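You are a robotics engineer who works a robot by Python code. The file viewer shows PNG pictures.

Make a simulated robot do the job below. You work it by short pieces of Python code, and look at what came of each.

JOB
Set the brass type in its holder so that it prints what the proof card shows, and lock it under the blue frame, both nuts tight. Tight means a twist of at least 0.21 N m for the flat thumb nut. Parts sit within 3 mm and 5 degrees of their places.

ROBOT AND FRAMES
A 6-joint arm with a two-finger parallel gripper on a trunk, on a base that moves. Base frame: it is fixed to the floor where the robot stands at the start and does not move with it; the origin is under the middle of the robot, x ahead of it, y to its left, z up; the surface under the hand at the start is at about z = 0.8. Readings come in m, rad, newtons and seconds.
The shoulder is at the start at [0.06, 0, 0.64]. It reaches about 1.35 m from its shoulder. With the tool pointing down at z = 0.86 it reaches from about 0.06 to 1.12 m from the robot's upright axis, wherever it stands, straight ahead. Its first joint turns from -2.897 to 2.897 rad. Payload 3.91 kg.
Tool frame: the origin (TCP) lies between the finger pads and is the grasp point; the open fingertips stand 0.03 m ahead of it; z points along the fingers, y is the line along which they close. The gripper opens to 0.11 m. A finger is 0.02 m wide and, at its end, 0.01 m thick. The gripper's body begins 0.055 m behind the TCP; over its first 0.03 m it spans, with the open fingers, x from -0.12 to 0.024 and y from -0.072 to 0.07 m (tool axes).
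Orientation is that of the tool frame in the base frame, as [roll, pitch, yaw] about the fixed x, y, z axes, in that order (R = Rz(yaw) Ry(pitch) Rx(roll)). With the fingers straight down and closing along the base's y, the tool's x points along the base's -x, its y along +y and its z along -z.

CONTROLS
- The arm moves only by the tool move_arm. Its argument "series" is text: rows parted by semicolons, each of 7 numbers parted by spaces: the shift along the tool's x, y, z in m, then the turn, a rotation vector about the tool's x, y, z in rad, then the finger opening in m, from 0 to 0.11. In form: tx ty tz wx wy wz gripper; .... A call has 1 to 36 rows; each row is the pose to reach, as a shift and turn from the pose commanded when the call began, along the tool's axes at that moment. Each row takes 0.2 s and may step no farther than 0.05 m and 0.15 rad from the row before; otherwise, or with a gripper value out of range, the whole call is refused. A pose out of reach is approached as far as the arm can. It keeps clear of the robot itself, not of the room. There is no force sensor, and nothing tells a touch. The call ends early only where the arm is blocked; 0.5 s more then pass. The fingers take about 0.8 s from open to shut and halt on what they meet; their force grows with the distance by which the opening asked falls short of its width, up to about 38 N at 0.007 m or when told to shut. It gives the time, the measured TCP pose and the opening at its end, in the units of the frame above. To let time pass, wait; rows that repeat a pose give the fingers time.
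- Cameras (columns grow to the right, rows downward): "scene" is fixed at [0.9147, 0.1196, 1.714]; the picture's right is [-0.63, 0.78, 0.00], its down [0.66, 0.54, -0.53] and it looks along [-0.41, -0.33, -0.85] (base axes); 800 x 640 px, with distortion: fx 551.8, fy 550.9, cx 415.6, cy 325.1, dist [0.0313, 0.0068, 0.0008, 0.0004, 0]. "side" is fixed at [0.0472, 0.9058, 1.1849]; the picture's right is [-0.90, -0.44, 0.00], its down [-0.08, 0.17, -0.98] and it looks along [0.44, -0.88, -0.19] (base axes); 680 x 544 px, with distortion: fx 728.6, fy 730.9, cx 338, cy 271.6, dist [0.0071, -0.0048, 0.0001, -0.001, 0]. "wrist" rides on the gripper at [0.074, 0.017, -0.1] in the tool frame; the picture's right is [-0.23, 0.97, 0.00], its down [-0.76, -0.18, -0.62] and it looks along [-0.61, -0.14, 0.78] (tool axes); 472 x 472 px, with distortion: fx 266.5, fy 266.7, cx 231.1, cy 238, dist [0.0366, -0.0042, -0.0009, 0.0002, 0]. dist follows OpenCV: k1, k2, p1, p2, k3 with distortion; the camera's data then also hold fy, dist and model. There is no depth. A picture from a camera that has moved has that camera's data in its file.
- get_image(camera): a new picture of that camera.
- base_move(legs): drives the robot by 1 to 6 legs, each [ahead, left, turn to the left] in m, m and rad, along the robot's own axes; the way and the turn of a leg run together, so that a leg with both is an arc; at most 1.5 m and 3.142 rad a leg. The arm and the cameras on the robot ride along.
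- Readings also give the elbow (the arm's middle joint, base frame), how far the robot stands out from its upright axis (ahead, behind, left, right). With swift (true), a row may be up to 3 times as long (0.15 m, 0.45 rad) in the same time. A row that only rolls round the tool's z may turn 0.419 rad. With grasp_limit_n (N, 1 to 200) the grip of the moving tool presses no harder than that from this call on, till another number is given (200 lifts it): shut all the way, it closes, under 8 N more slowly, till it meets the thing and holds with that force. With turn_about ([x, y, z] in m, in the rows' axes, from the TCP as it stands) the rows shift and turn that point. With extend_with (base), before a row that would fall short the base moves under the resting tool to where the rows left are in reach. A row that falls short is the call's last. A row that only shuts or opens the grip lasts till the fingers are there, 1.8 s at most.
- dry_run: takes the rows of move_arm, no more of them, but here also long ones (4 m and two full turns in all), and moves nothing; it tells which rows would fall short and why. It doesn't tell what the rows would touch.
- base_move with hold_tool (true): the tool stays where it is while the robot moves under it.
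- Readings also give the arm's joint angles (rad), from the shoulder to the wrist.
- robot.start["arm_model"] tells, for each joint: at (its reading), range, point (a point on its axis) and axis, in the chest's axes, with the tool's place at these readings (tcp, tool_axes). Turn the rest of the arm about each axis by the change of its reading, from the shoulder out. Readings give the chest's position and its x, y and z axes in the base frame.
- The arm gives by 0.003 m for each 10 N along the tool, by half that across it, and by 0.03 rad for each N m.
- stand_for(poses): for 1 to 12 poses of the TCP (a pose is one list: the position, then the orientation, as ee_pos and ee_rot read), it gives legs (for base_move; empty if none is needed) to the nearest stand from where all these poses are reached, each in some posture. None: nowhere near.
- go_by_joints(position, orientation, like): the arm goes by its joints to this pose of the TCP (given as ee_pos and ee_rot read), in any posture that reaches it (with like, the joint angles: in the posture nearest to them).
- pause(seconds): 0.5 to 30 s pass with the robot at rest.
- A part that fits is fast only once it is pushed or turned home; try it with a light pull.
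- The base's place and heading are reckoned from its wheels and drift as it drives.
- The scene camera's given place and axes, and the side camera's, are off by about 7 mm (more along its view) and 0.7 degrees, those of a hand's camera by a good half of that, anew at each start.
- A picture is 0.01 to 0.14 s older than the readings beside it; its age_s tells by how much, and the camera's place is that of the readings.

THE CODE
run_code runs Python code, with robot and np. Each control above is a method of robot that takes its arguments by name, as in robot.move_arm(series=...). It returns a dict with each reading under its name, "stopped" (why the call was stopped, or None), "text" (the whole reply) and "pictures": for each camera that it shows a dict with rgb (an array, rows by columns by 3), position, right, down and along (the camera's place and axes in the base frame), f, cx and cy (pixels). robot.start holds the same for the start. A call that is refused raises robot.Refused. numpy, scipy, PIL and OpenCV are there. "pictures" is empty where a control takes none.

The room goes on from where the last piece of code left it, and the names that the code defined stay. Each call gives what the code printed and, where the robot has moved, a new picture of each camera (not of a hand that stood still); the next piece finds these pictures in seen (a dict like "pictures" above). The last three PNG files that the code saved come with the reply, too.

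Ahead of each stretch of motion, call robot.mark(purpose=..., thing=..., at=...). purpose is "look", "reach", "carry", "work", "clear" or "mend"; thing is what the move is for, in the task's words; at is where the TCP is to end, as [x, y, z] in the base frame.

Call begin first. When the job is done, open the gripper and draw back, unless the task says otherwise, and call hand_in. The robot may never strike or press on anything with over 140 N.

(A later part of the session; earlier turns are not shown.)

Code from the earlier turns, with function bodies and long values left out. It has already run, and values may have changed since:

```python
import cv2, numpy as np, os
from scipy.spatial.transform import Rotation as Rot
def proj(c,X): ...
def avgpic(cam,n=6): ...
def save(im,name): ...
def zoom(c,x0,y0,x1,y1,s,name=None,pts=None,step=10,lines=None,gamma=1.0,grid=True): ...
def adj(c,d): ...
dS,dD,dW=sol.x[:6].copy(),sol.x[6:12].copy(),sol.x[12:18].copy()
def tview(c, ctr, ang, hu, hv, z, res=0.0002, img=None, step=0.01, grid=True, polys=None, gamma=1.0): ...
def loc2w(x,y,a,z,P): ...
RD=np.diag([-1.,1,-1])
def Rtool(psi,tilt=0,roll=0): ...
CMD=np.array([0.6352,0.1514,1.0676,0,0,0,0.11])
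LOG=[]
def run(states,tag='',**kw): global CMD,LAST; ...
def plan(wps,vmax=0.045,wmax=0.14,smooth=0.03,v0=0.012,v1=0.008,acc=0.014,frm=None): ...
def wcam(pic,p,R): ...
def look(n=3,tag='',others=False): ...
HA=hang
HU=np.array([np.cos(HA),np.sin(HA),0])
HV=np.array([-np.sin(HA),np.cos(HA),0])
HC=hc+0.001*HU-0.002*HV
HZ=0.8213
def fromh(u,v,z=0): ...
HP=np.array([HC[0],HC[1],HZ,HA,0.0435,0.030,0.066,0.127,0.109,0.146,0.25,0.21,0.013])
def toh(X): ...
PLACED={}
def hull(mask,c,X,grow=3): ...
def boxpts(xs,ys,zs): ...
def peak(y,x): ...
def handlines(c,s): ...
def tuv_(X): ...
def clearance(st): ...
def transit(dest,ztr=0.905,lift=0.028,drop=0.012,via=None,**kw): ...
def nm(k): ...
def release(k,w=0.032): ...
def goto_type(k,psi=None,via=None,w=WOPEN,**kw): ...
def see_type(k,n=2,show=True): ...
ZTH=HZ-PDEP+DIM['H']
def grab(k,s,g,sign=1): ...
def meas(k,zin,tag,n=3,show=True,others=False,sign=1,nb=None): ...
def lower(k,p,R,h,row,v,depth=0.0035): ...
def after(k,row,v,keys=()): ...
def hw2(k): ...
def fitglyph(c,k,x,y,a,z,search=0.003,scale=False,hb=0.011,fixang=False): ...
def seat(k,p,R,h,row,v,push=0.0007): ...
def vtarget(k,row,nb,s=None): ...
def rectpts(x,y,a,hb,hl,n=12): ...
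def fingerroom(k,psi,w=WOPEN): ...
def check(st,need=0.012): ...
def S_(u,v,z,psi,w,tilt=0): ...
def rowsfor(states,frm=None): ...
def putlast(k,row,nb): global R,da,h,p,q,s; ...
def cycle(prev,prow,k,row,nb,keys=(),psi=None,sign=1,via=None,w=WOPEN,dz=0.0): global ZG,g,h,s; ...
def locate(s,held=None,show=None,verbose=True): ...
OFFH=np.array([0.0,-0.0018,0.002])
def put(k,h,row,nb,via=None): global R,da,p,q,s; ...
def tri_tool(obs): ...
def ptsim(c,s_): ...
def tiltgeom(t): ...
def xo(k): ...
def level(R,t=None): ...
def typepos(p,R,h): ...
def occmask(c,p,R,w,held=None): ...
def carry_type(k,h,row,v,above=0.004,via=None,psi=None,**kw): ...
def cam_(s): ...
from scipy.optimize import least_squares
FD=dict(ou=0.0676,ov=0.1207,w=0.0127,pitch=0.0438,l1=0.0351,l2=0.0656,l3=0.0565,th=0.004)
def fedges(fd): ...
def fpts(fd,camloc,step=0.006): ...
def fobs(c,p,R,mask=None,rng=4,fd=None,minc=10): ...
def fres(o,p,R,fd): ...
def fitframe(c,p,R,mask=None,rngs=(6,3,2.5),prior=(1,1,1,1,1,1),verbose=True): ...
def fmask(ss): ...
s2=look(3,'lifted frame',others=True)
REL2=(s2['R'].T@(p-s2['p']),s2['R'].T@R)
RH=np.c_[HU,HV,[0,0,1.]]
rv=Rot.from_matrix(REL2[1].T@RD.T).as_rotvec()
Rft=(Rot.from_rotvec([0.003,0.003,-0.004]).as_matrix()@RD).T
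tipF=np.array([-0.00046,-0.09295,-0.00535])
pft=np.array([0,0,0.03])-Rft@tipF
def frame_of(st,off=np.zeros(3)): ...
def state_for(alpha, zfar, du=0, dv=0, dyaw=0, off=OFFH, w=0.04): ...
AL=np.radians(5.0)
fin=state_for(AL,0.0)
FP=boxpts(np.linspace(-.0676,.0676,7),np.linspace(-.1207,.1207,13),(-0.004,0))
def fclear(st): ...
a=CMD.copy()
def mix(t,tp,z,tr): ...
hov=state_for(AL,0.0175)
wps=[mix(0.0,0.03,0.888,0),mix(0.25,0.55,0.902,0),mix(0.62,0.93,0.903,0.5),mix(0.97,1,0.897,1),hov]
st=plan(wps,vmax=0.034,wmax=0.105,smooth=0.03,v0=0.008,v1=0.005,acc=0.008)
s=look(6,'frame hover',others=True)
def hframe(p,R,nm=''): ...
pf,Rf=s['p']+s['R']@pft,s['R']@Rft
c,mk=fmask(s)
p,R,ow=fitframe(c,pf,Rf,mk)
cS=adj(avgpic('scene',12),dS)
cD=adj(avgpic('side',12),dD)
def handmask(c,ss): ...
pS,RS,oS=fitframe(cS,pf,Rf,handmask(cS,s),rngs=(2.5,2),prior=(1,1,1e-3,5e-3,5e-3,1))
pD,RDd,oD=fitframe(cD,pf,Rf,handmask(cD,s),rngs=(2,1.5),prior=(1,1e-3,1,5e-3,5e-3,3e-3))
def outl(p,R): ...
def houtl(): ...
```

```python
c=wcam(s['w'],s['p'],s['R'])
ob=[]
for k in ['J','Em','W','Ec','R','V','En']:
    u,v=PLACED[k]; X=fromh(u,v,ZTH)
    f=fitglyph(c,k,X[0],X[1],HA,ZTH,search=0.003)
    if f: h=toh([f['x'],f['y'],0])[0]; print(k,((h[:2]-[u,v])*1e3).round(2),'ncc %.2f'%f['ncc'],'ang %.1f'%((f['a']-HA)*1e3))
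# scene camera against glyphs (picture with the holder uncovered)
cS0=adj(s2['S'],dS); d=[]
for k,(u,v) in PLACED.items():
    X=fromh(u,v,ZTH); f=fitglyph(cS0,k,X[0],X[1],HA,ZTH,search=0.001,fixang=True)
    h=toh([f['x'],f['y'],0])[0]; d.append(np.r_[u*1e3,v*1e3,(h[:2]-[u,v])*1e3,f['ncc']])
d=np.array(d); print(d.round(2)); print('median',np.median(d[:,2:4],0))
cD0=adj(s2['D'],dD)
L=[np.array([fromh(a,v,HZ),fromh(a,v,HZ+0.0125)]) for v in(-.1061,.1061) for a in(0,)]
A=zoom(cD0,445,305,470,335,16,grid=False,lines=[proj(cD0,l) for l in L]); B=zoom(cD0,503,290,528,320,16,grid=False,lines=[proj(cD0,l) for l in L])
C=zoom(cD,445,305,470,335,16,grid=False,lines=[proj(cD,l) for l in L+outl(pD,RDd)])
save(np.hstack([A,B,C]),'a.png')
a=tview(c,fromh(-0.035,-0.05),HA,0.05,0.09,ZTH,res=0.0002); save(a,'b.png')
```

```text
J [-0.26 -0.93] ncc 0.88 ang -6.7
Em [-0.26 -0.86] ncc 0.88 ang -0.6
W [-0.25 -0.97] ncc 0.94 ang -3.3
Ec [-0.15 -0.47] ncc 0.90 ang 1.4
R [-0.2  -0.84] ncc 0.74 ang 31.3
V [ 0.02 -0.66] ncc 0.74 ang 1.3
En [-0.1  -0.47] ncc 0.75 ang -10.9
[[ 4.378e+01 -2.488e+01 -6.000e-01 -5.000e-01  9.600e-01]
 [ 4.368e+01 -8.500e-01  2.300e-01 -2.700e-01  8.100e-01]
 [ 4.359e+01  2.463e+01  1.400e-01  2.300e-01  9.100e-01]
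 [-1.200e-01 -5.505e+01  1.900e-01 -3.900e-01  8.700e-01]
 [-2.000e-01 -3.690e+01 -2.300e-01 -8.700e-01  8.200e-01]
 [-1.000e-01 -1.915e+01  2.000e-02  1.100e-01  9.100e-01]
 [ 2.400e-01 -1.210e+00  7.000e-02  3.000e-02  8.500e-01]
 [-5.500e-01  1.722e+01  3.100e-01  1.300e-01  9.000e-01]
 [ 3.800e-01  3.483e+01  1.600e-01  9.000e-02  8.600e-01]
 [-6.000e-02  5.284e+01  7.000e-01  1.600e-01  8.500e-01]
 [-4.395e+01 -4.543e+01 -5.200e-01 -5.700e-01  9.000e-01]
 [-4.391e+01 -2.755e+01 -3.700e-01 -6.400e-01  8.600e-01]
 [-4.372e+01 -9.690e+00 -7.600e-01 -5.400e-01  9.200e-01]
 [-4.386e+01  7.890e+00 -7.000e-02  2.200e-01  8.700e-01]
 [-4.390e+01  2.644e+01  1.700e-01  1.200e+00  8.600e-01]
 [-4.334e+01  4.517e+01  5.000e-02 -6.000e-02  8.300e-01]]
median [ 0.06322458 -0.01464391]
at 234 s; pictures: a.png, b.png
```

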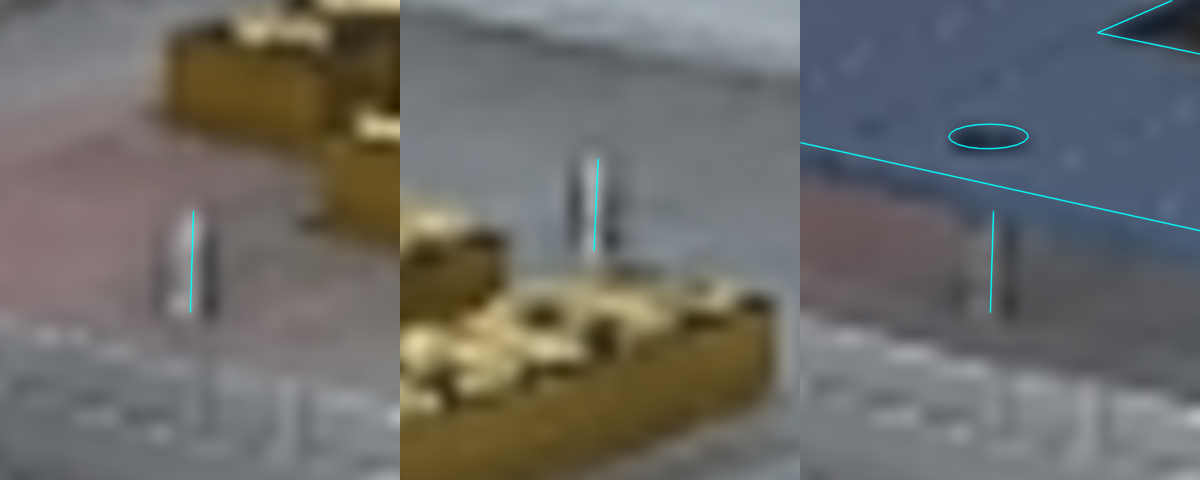

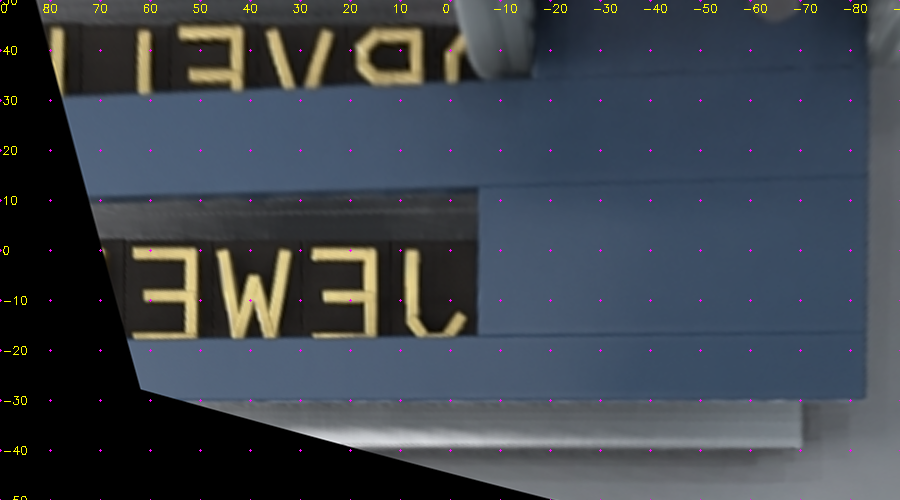

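```python
def jointfit(obs,p0,R0,sig=(0.001,0.001,0.002,0.006,0.006,0.006)):
    f=lambda x:np.r_[np.concatenate([fres(o,p0+RH@x[:3],R0@Rot.from_rotvec(x[3:]).as_matrix(),FD)/0.3 for o in obs]),x/np.array(sig)]
    r=least_squares(f,np.zeros(6),loss='soft_l1',x_scale=1e-3); x=r.x
    return p0+RH@x[:3],R0@Rot.from_rotvec(x[3:]).as_matrix()
pw=pf+0.00025*HU+0.0008*HV
pJ,RJ=jointfit([oS,oD],pw,Rf); hframe(pJ,RJ,'scene+side'); hframe(pw,Rf,'wrist')
# where the side camera sees the holder's corners and studs
for cc in (cD0,cD):
  g=cc['rgb'].astype(np.float32).mean(2)
  X=fromh(0,.1061,HZ); uv=proj(cc,X)[0]; print(uv)
  for dz in(0.002,0.005,0.008):
    q=proj(cc,X+[0,0,dz])[0]; xs=q[0]+np.arange(-4,4.01,0.5)
    print(cv2.remap(g,xs[None].astype(np.float32),np.full((1,len(xs)),q[1],np.float32),cv2.INTER_CUBIC)[0].round())
save(np.hstack([zoom(cS0,350,245,390,285,12,grid=False,lines=[proj(cS0,l) for l in L]),zoom(cS,350,245,390,285,12,grid=False,lines=[proj(cS,l) for l in L+outl(pJ,RJ)[-1:]])]),'a.png')
```

```text
scene+side far hole [  2.22 104.27  19.01] near hole [   0.39 -107.15   37.18] far edge z 15.8 rot mrad [-85.8  -4.6  -8.4]
wrist far hole [  2.03 104.89  18.43] near hole [   0.31 -106.46   37.4 ] far edge z 15.1 rot mrad [-89.5  -4.4  -7.9]
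[456.86634092 324.49623738]
[112. 111. 110.  99.  91. 107. 131. 147. 145. 111.  73.  72.  94. 105.
 108. 110. 109.]
[119. 118. 115. 103.  93. 100. 117. 135. 140. 110.  76.  77.  97. 102.
 101. 102. 103.]
[119. 120. 119. 108. 104. 117. 136. 155. 153. 115.  79.  84. 104. 108.
 106. 105. 105.]
[456.86634092 324.49623738]
[ 88.  85.  82.  76.  73.  83.  96. 102.  98.  81.  64.  66.  79.  83.
  82.  83.  83.]
[ 92.  91.  90.  87.  87.  95. 104. 108. 104.  89.  74.  76.  85.  86.
  85.  85.  87.]
[ 95.  95.  95.  95.  96. 102. 108. 112. 107.  85.  67.  74.  89.  94.
  93.  90.  87.]
at 234 s; pictures: a.png
```

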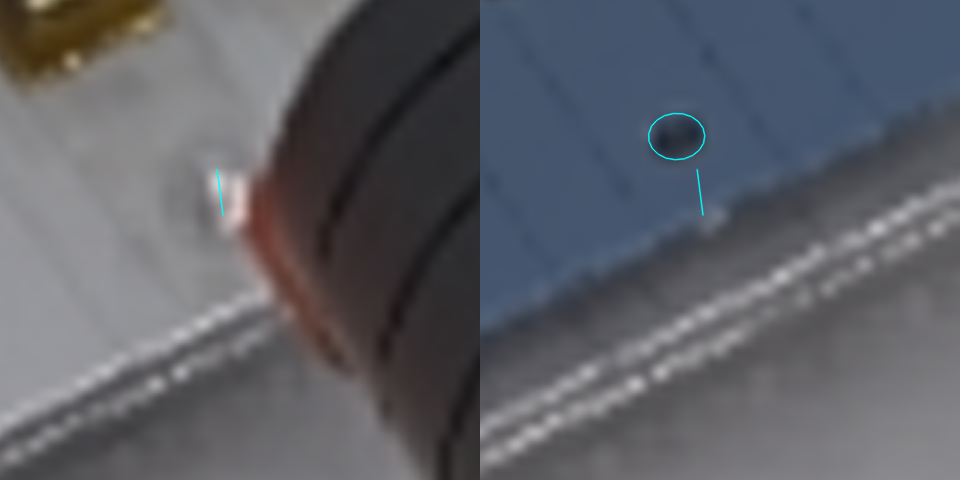

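```python
def fmeasure(s,n=10,show=True):
    pf,Rf=s['p']+s['R']@pft,s['R']@Rft; hframe(pf,Rf,'readings  ')
    c=wcam(s['w'],s['p'],s['R']); d=[]
    for k in ['J','Em','W','Ec']:
        u,v=PLACED[k]; X=fromh(u,v,ZTH); f=fitglyph(c,k,X[0],X[1],HA,ZTH,search=0.002,fixang=True)
        if f and f['ncc']>0.8: d.append(toh([f['x'],f['y'],0])[0,:2]-[u,v])
    d=np.array(d); print('glyph offsets',(d*1e3).round(2).tolist()); m=np.median(d,0) if len(d) else np.zeros(2)
    pw=pf-m[0]*HU-m[1]*HV; hframe(pw,Rf,'wrist     ')
    cS=adj(avgpic('scene',n),dS); cD=adj(avgpic('side',n),dD)
    _,_,oS=fitframe(cS,pw,Rf,handmask(cS,s),rngs=(2.5,2),prior=(1,1,1e-4,5e-3,5e-3,1),verbose=False)
    _,_,oD=fitframe(cD,pw,Rf,handmask(cD,s),rngs=(2,1.5),prior=(1,1e-3,1,5e-3,5e-3,3e-3),verbose=False)
    pJ,RJ=jointfit([oS,oD],pw,Rf); hframe(pJ,RJ,'scene+side')
    if show:
        save(np.vstack([zoom(cD,415,275,555,345,7,grid=False),zoom(cS,270,165,410,295,7,grid=False)]),'a.png'); save(cv2.resize(s['w']['rgb'][:320],None,fx=2.5,fy=2.5,interpolation=cv2.INTER_CUBIC),'b.png')
    return pw,Rf,pJ,RJ
g=CMD.copy(); g[:3]+=-0.00045*HU+0.0015*HV; g[3]+=0.008; g[2]-=0.004
m=g.copy(); m[2]+=0.0025
robot.mark(purpose='carry',thing='blue frame',at=[float(x) for x in fin[:3]])
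run([m,g],'lower frame 1')
s=look(5,'frame low 1'); out=fmeasure(s)
```

```text
lower frame 1 t=235.5 n=2 err mm [-0.  -1.2  0.6] mrad [ 1.7 -0.2 -7.6] w 0.055 q7 -0.71 
look frame low 1: fused-cmd [-0.1 -1.9  0.1] [ 2.  -1.5 -7.8] cam-read [-0.2 -1.4 -0.9] [ 0.6 -2.6 -0.4]
readings   far hole [ -0.55 107.6   15.36] near hole [  -0.53 -103.84   33.35] far edge z 12.1 rot mrad [-84.9  -0.8   0.2]
glyph offsets [[-0.84, -0.56], [-0.79, -0.52], [-0.85, -0.64], [-0.68, -0.11]]
wrist      far hole [  0.26 108.14  15.36] near hole [   0.29 -103.29   33.35] far edge z 12.1 rot mrad [-84.9  -0.8   0.2]
scene+side far hole [  0.3  107.66  16.81] near hole [ 8.000e-02 -1.039e+02  3.327e+01] far edge z 13.7 rot mrad [-77.7   0.8  -1. ]
at 235 s; pictures: scene, wrist, side, a.png, b.png
```

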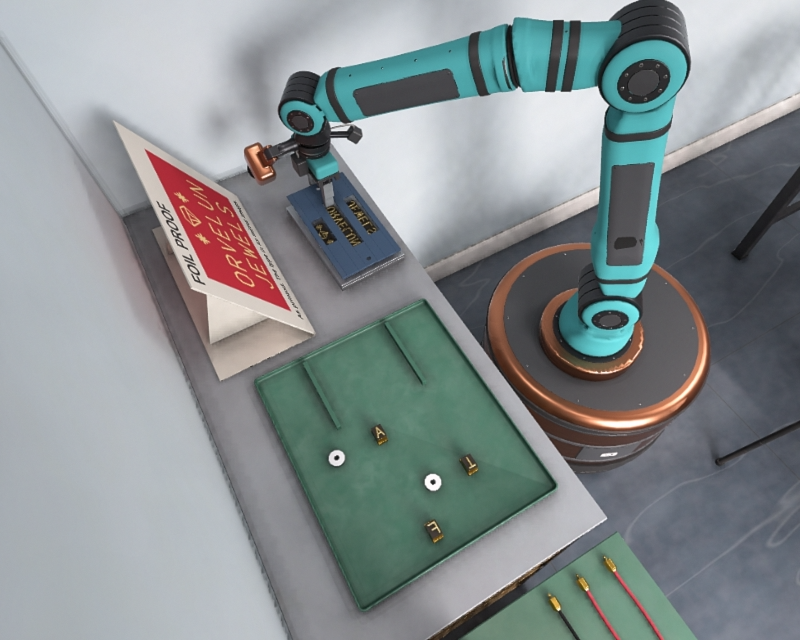

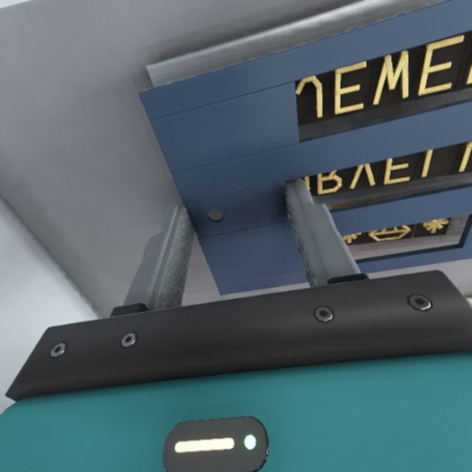

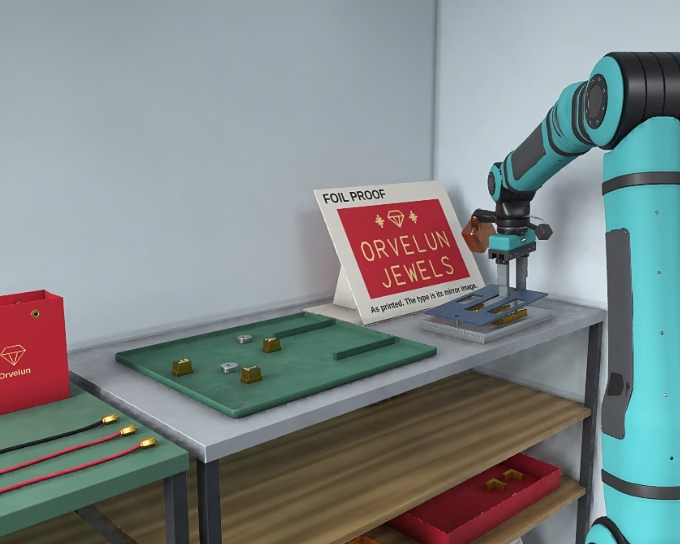

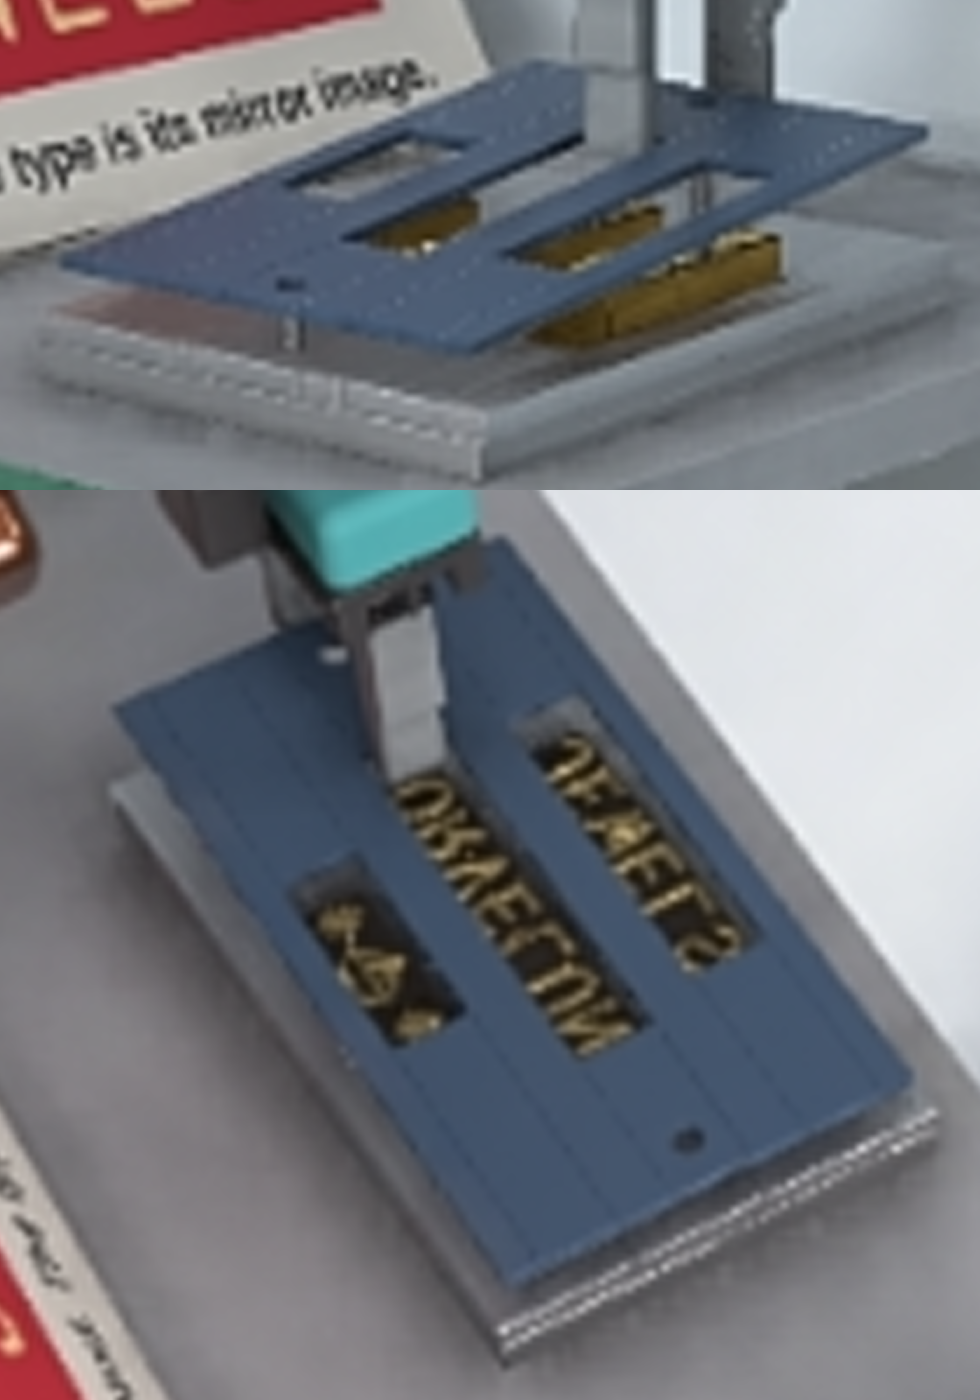

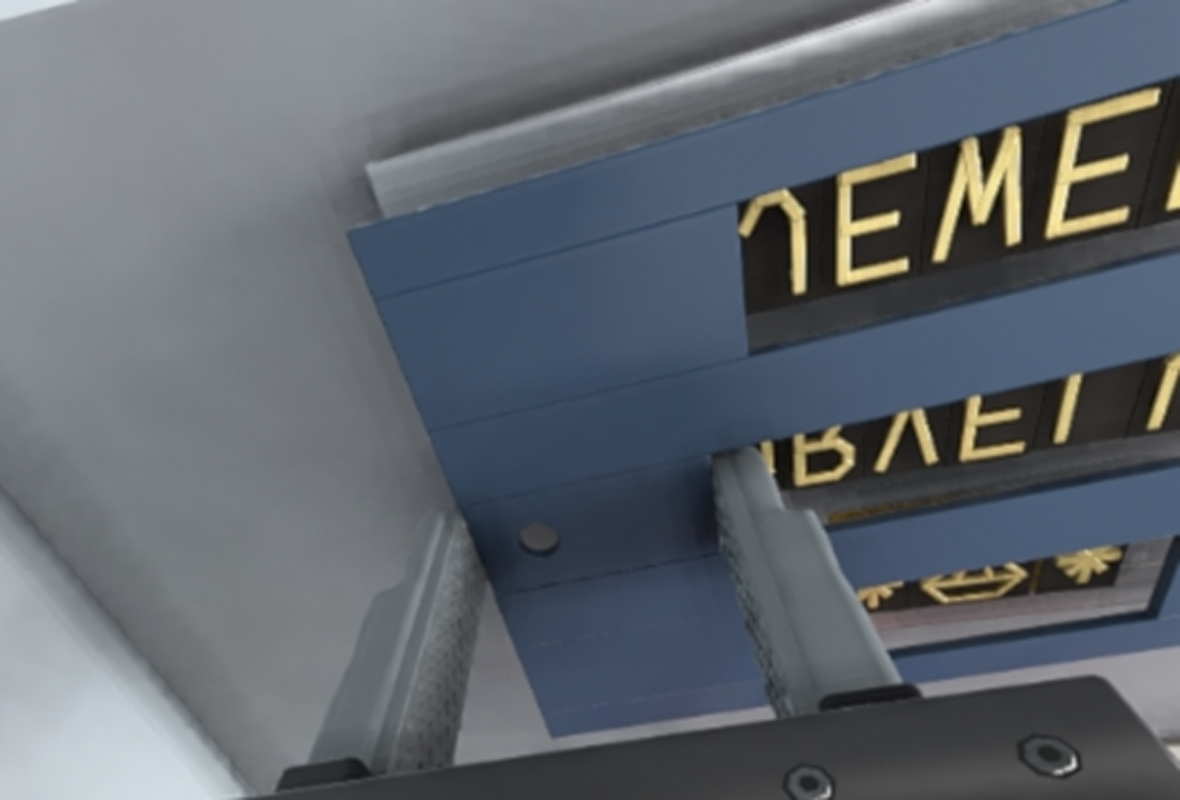

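```python
for l in LOG[-2:]: print(np.round(l['r']['joint angles'],4))
g=CMD.copy(); g[:3]+=-0.0001*HU-0.0013*HV; g[2]-=0.0028
m=g.copy(); m[2]+=0.002
run([m,g],'lower frame 2')
print(np.round(LAST['joint angles'],4))
s=look(5,'frame low 2'); out=fmeasure(s)
```

```text
[ 1.051  0.127  0.     1.772 -0.068  1.18  -0.705]
[ 1.047  0.127  0.     1.778 -0.066  1.18  -0.712]
lower frame 2 t=236.2 n=2 err mm [-0.3 -1.8  0.7] mrad [ 2.1 -2.4 -6.6] w 0.055 q7 -0.71 
[ 1.049  0.129  0.     1.78  -0.066  1.176 -0.714]
look frame low 2: fused-cmd [-0.5 -1.8  0.5] [ 2.5 -2.  -6.8] cam-read [-0.3 -0.  -0.4] [ 0.9  0.8 -0.4]
readings   far hole [ -1.18 106.29  13.03] near hole [  -0.95 -105.15   30.89] far edge z 9.8 rot mrad [-84.3  -1.2   1.2]
glyph offsets [[-1.11, -0.72], [-1.02, -0.68], [-1.01, -0.83], [-0.92, -0.32]]
wrist      far hole [ -0.17 106.99  13.03] near hole [ 7.0000e-02 -1.0446e+02  3.0890e+01] far edge z 9.8 rot mrad [-84.3  -1.2   1.2]
scene+side far hole [-1.0000e-01  1.0661e+02  1.4530e+01] near hole [  -0.34 -104.92   31.44] far edge z 11.4 rot mrad [-79.7   0.7  -1.1]
at 236 s; pictures: scene, wrist, side, a.png, b.png
```

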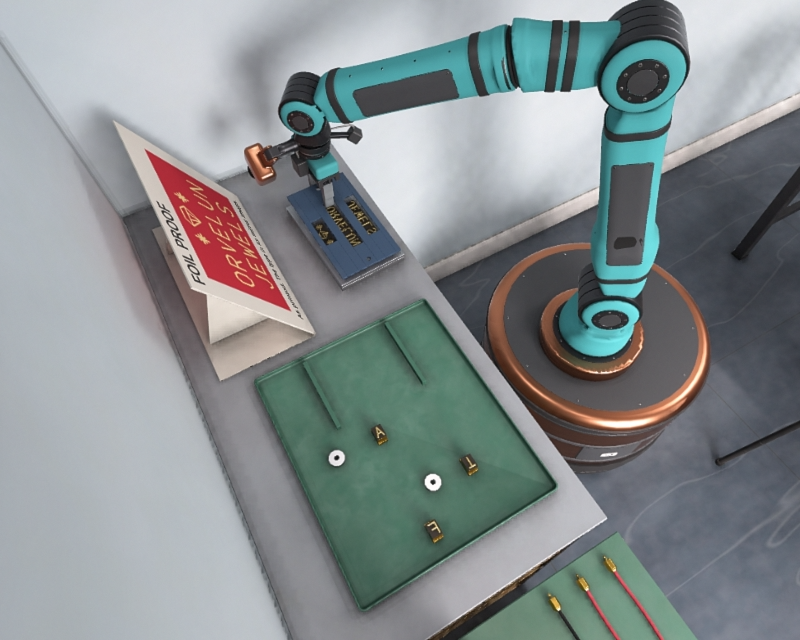

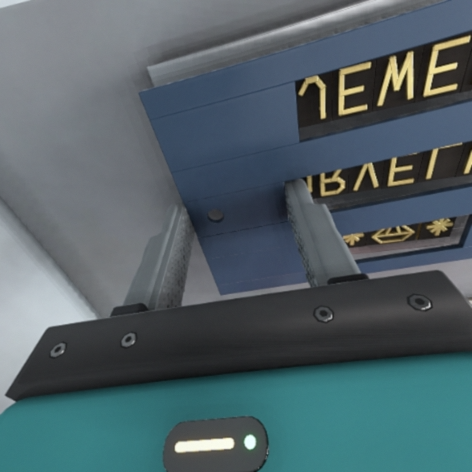

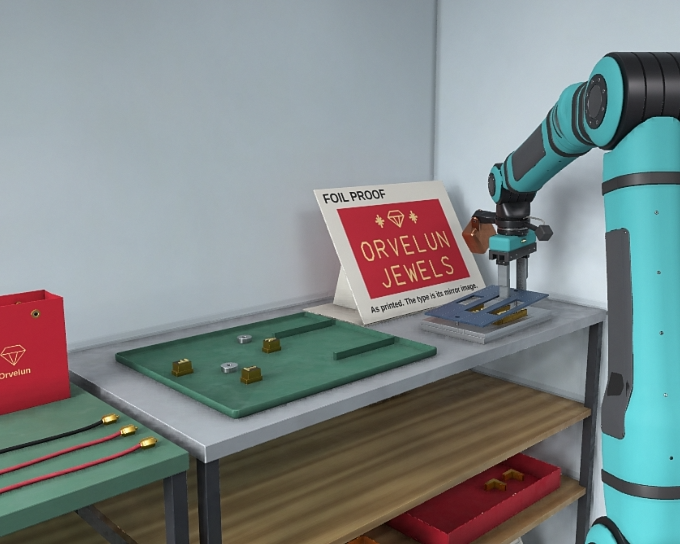

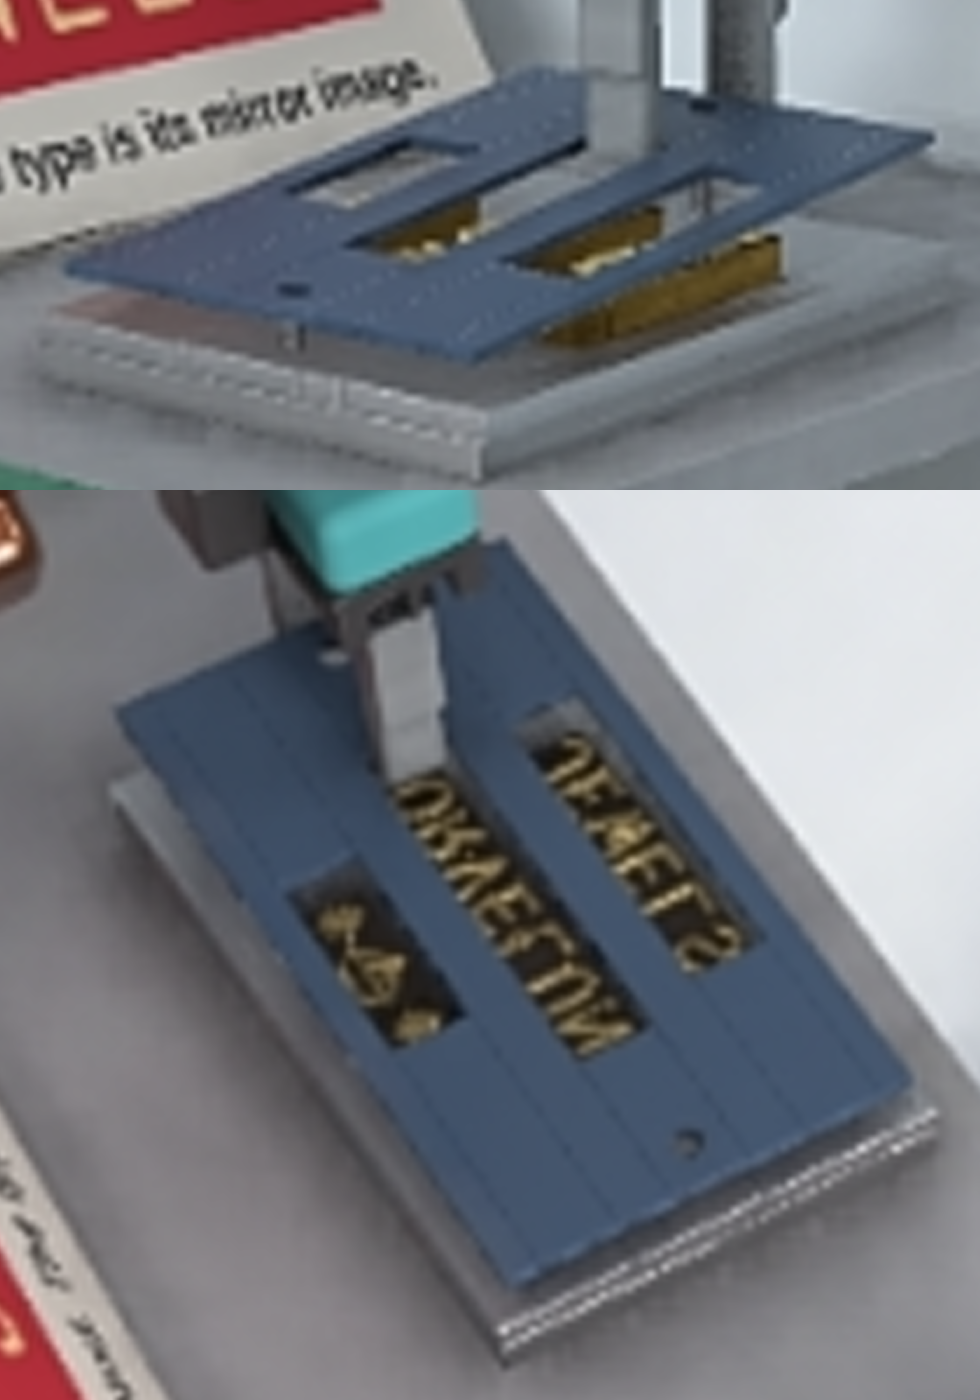

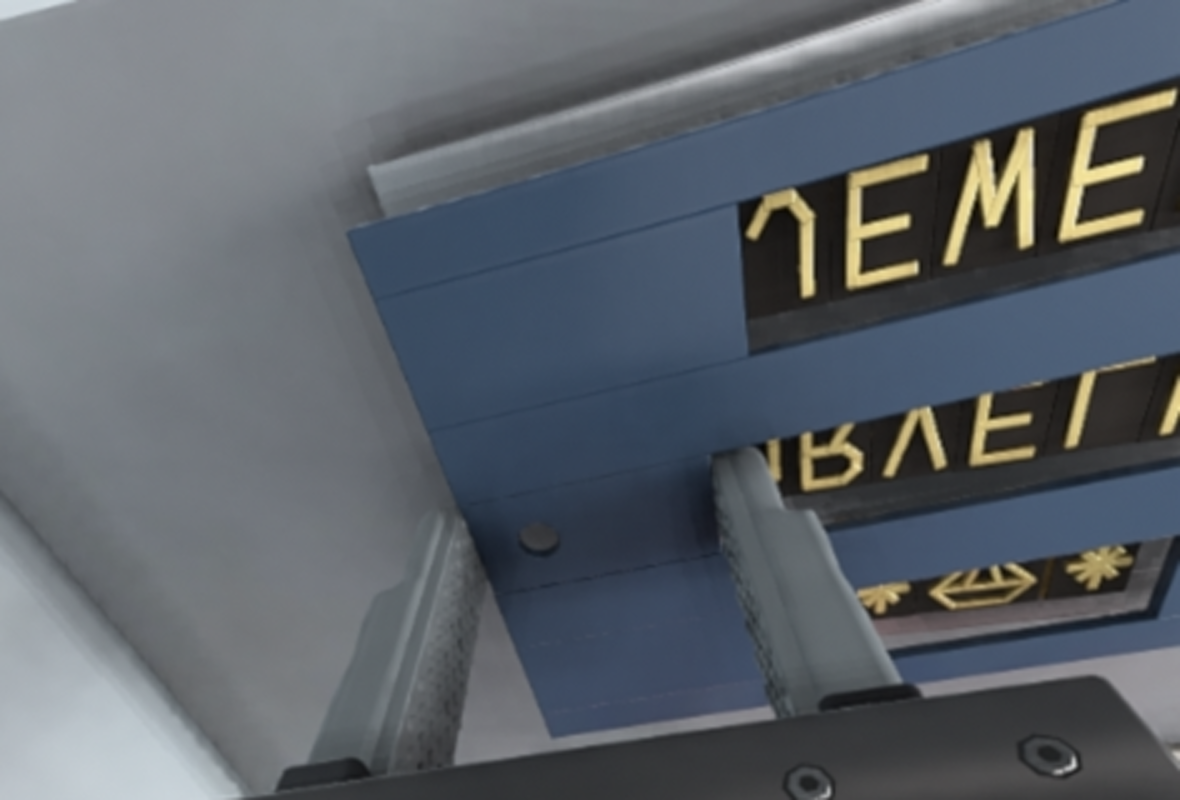

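```python
g=CMD.copy(); g[:3]+=0.0001*HU-0.0004*HV; g[2]-=0.005
run(plan([g],vmax=0.002,v0=0.0015,v1=0.0015,acc=0.0005),'lower frame 3')
print(np.round(LAST['joint angles'],4))
s=look(5,'frame low 3'); out=fmeasure(s)
```

```text
lower frame 3 t=237.2 n=4 err mm [ 0.2 -0.2  2.8] mrad [ 0.1  1.4 -3.6] w 0.055 q7 -0.71 
[ 1.047  0.131  0.     1.787 -0.07   1.168 -0.712]
look frame low 3: fused-cmd [-0.1 -0.2  2.8] [ 0.   2.  -4.8] cam-read [-0.7  0.  -0.1] [-0.1  1.3 -2.4]
readings   far hole [ -1.78 107.4    9.62] near hole [  -1.07 -103.98   28.23] far edge z 6.3 rot mrad [-87.8   1.8   3.3]
glyph offsets [[-1.0, 0.4], [-0.92, 0.52], [-0.97, 0.5], [-0.82, 1.14]]
wrist      far hole [ -0.84 106.89   9.62] near hole [  -0.13 -104.49   28.23] far edge z 6.3 rot mrad [-87.8   1.8   3.3]
scene+side far hole [ -0.77 107.99   9.47] near hole [ 1.0000e-01 -1.0345e+02  2.7500e+01] far edge z 6.2 rot mrad [-85.1  -1.3   4.2]
at 237 s; pictures: scene, wrist, side, a.png, b.png
```

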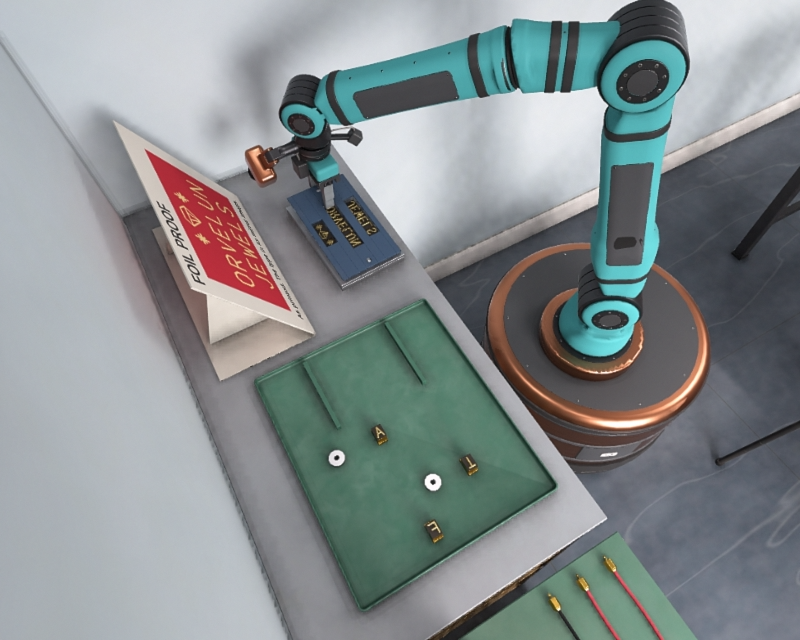

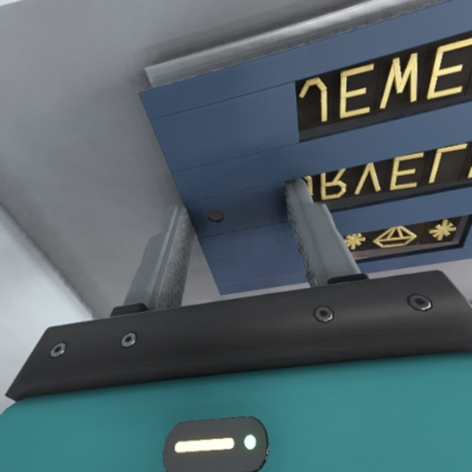

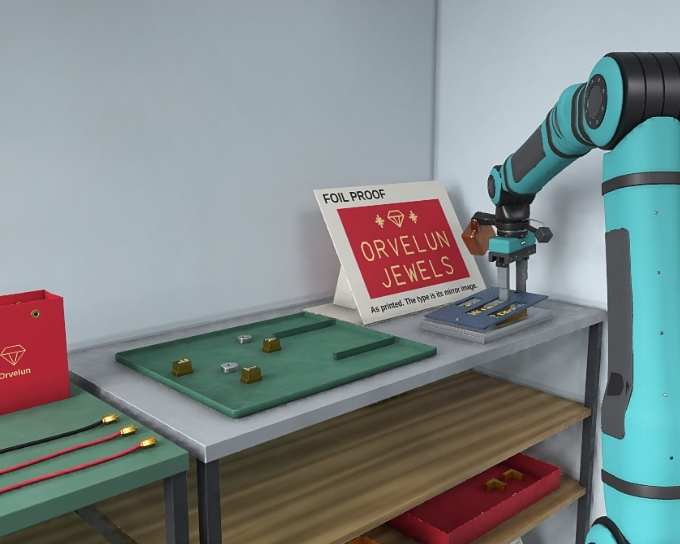

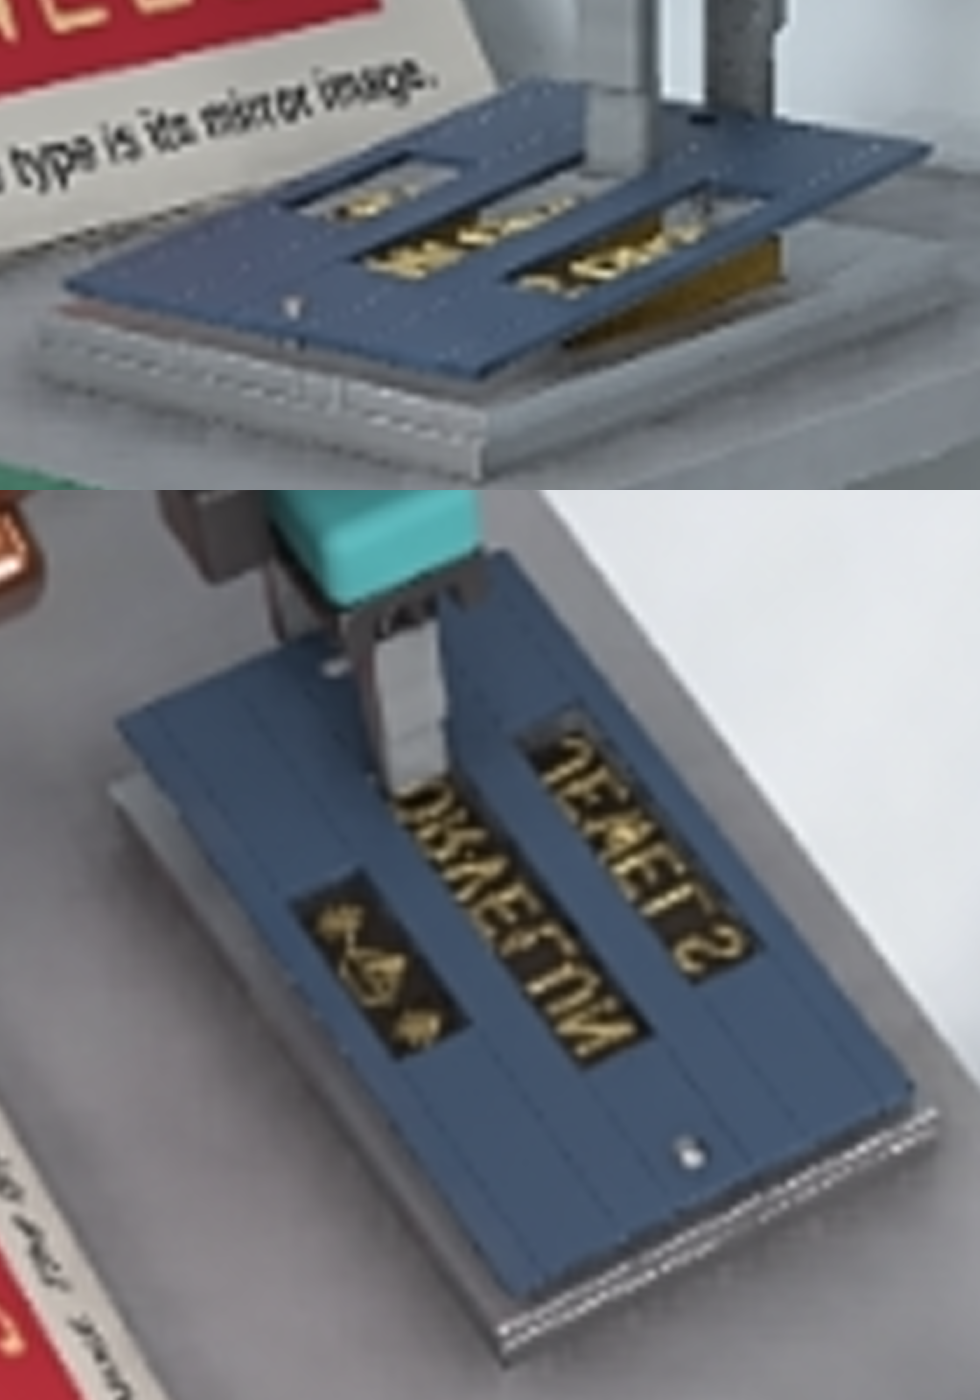

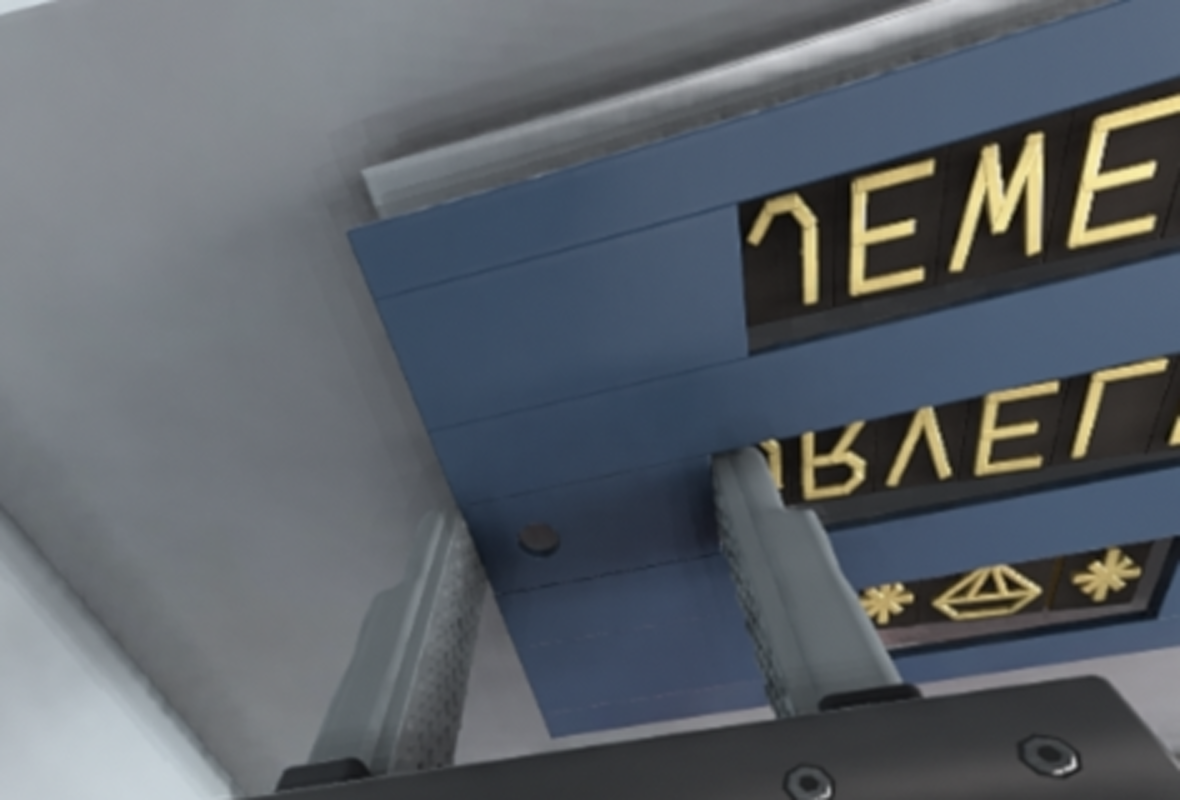

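```python
g=CMD.copy(); g[:3]+=0.0002*HU-0.0006*HV; g[3]-=0.004; g[2]-=0.0035
m=g.copy(); m[2]+=0.003; m2=g.copy(); m2[2]+=0.0015
run([m,m2,g],'lower frame 4')
print(np.round(LAST['joint angles'],4))
s=look(5,'frame low 4'); out=fmeasure(s)
```

```text
lower frame 4 t=238.4 n=3 err mm [-0.5  0.5  2.3] mrad [17.3 -4.1  2.3] w 0.055 q7 -0.72 
[ 1.052  0.138  0.     1.784 -0.056  1.175 -0.723]
look frame low 4: fused-cmd [-0.6 -0.4  2.1] [17.4 -4.   1.3] cam-read [-0.1 -1.7 -0.4] [ 0.2  0.2 -2. ]
readings   far hole [ -2.32 107.23   9.08] near hole [  -1.16 -104.46   23.81] far edge z 6.1 rot mrad [-69.5   1.2   5.4]
glyph offsets [[-1.35, 0.05], [-1.34, 0.05], [-1.37, 0.0], [-1.29, 0.56]]
wrist      far hole [ -0.98 107.18   9.08] near hole [   0.18 -104.51   23.81] far edge z 6.1 rot mrad [-69.5   1.2   5.4]
scene+side far hole [ -0.76 108.71   9.81] near hole [-7.0000e-02 -1.0302e+02  2.4040e+01] far edge z 6.8 rot mrad [-67.1  11.    2.9]
at 238 s; pictures: scene, wrist, side, a.png, b.png
```

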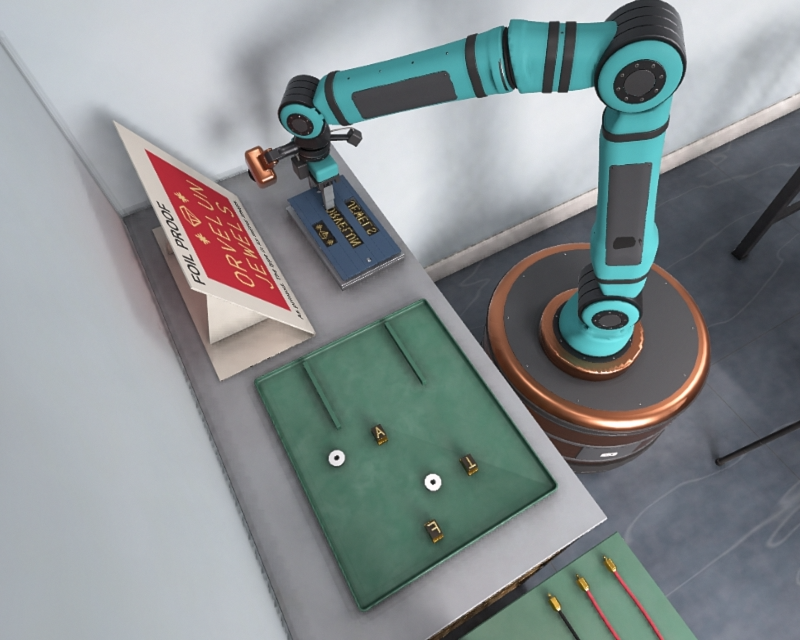

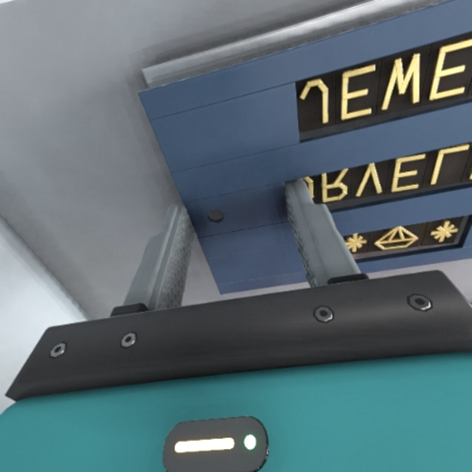

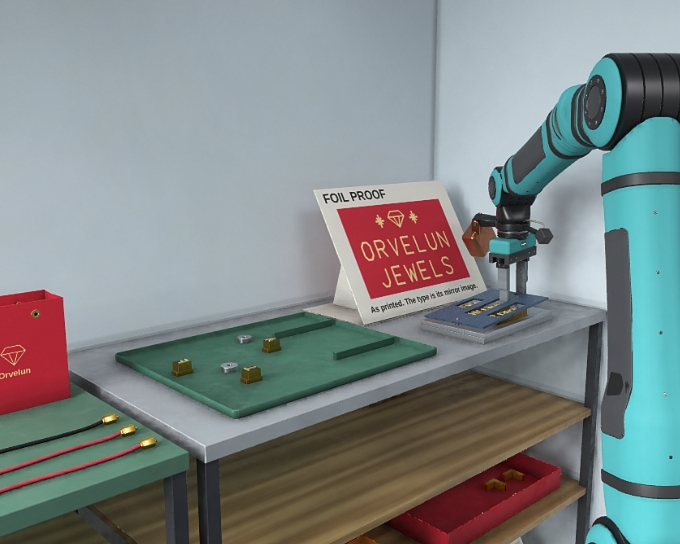

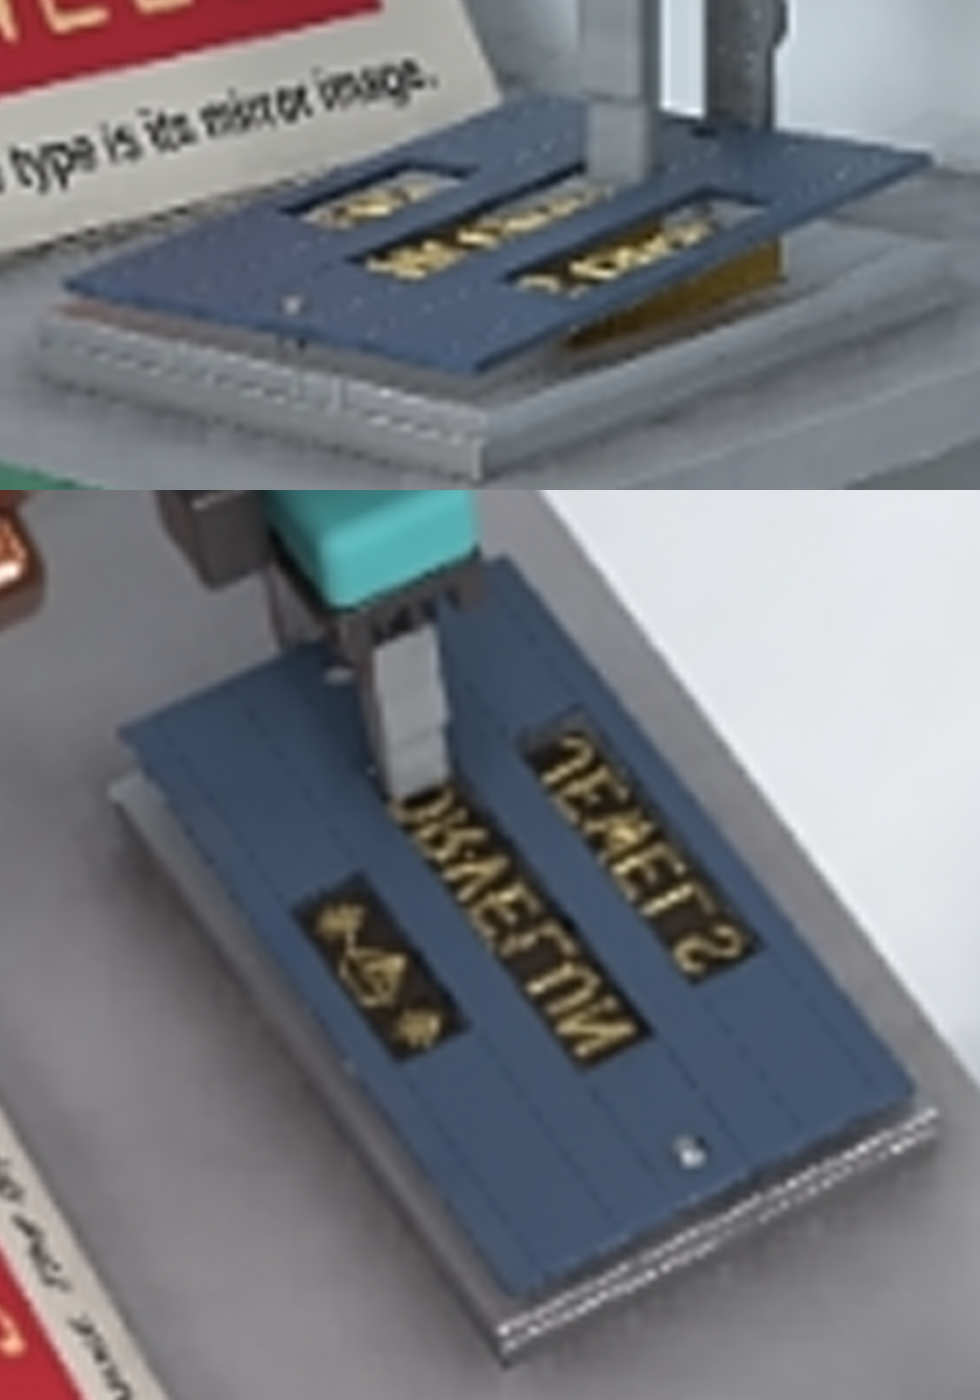

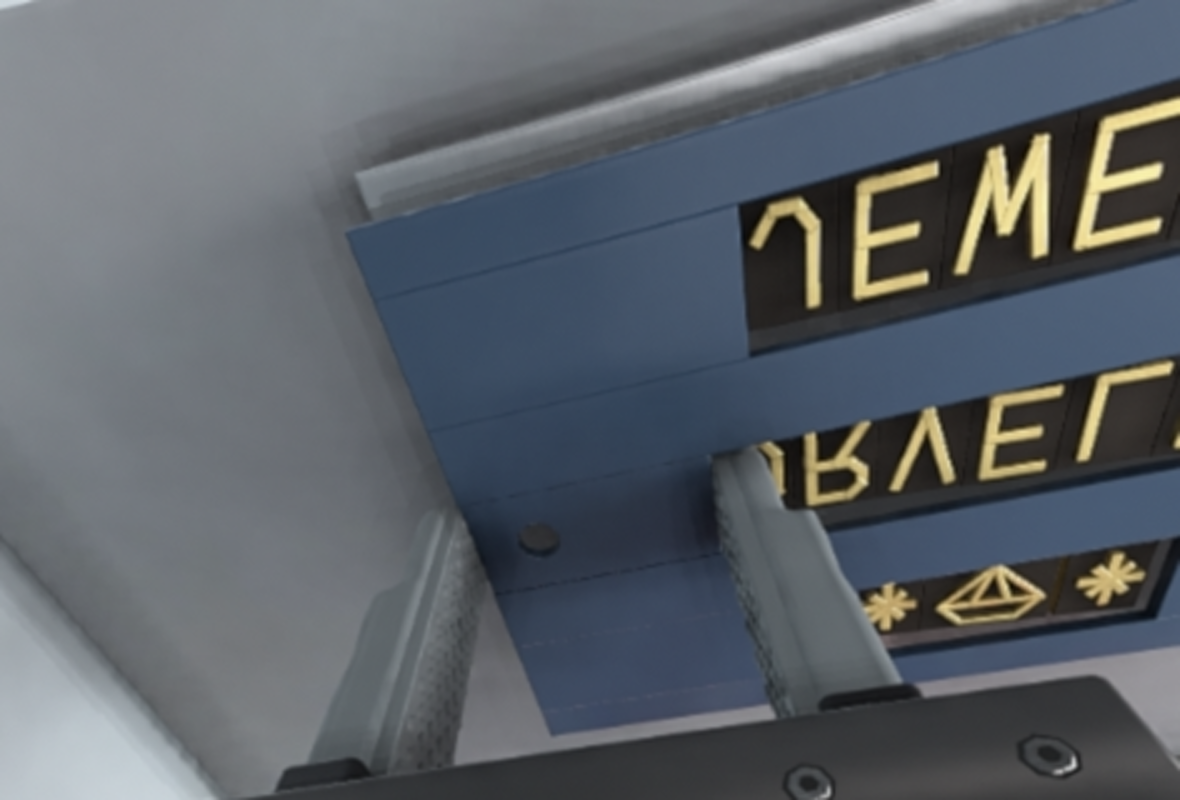

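```python
g=CMD.copy(); g[3]-=0.012; g[:3]+=-0.0003*HV
m=(g+CMD)/2
robot.mark(purpose='work',thing='blue frame',at=[float(x) for x in g[:3]])
run([m,g],'ease frame')
print(np.round(LAST['joint angles'],4))
s=look(5,'frame low 5'); out=fmeasure(s)
```

```text
ease frame t=238.9 n=2 err mm [-0.6  1.   2.2] mrad [16.9 -2.   9.3] w 0.055 q7 -0.72 
[ 1.051  0.138  0.     1.784 -0.059  1.176 -0.717]
look frame low 5: fused-cmd [-0.8  0.2  1.2] [16.9 -1.9  8.8] cam-read [-0.4 -1.5 -2. ] [-0.   0.3 -1.1]
readings   far hole [ -1.94 107.35   7.94] near hole [  -1.71 -104.32   22.92] far edge z 4.9 rot mrad [-70.6   3.4   0.9]
glyph offsets [[-1.62, 0.08], [-1.59, -0.0], [-1.61, -0.19], [-1.49, 0.28]]
wrist      far hole [ -0.34 107.31   7.94] near hole [  -0.11 -104.36   22.92] far edge z 4.9 rot mrad [-70.6   3.4   0.9]
scene+side far hole [ -0.44 108.13   9.77] near hole [  -0.47 -103.62   23.59] far edge z 6.8 rot mrad [-65.1  15.3  -0.7]
at 239 s; pictures: scene, wrist, side, a.png, b.png
```

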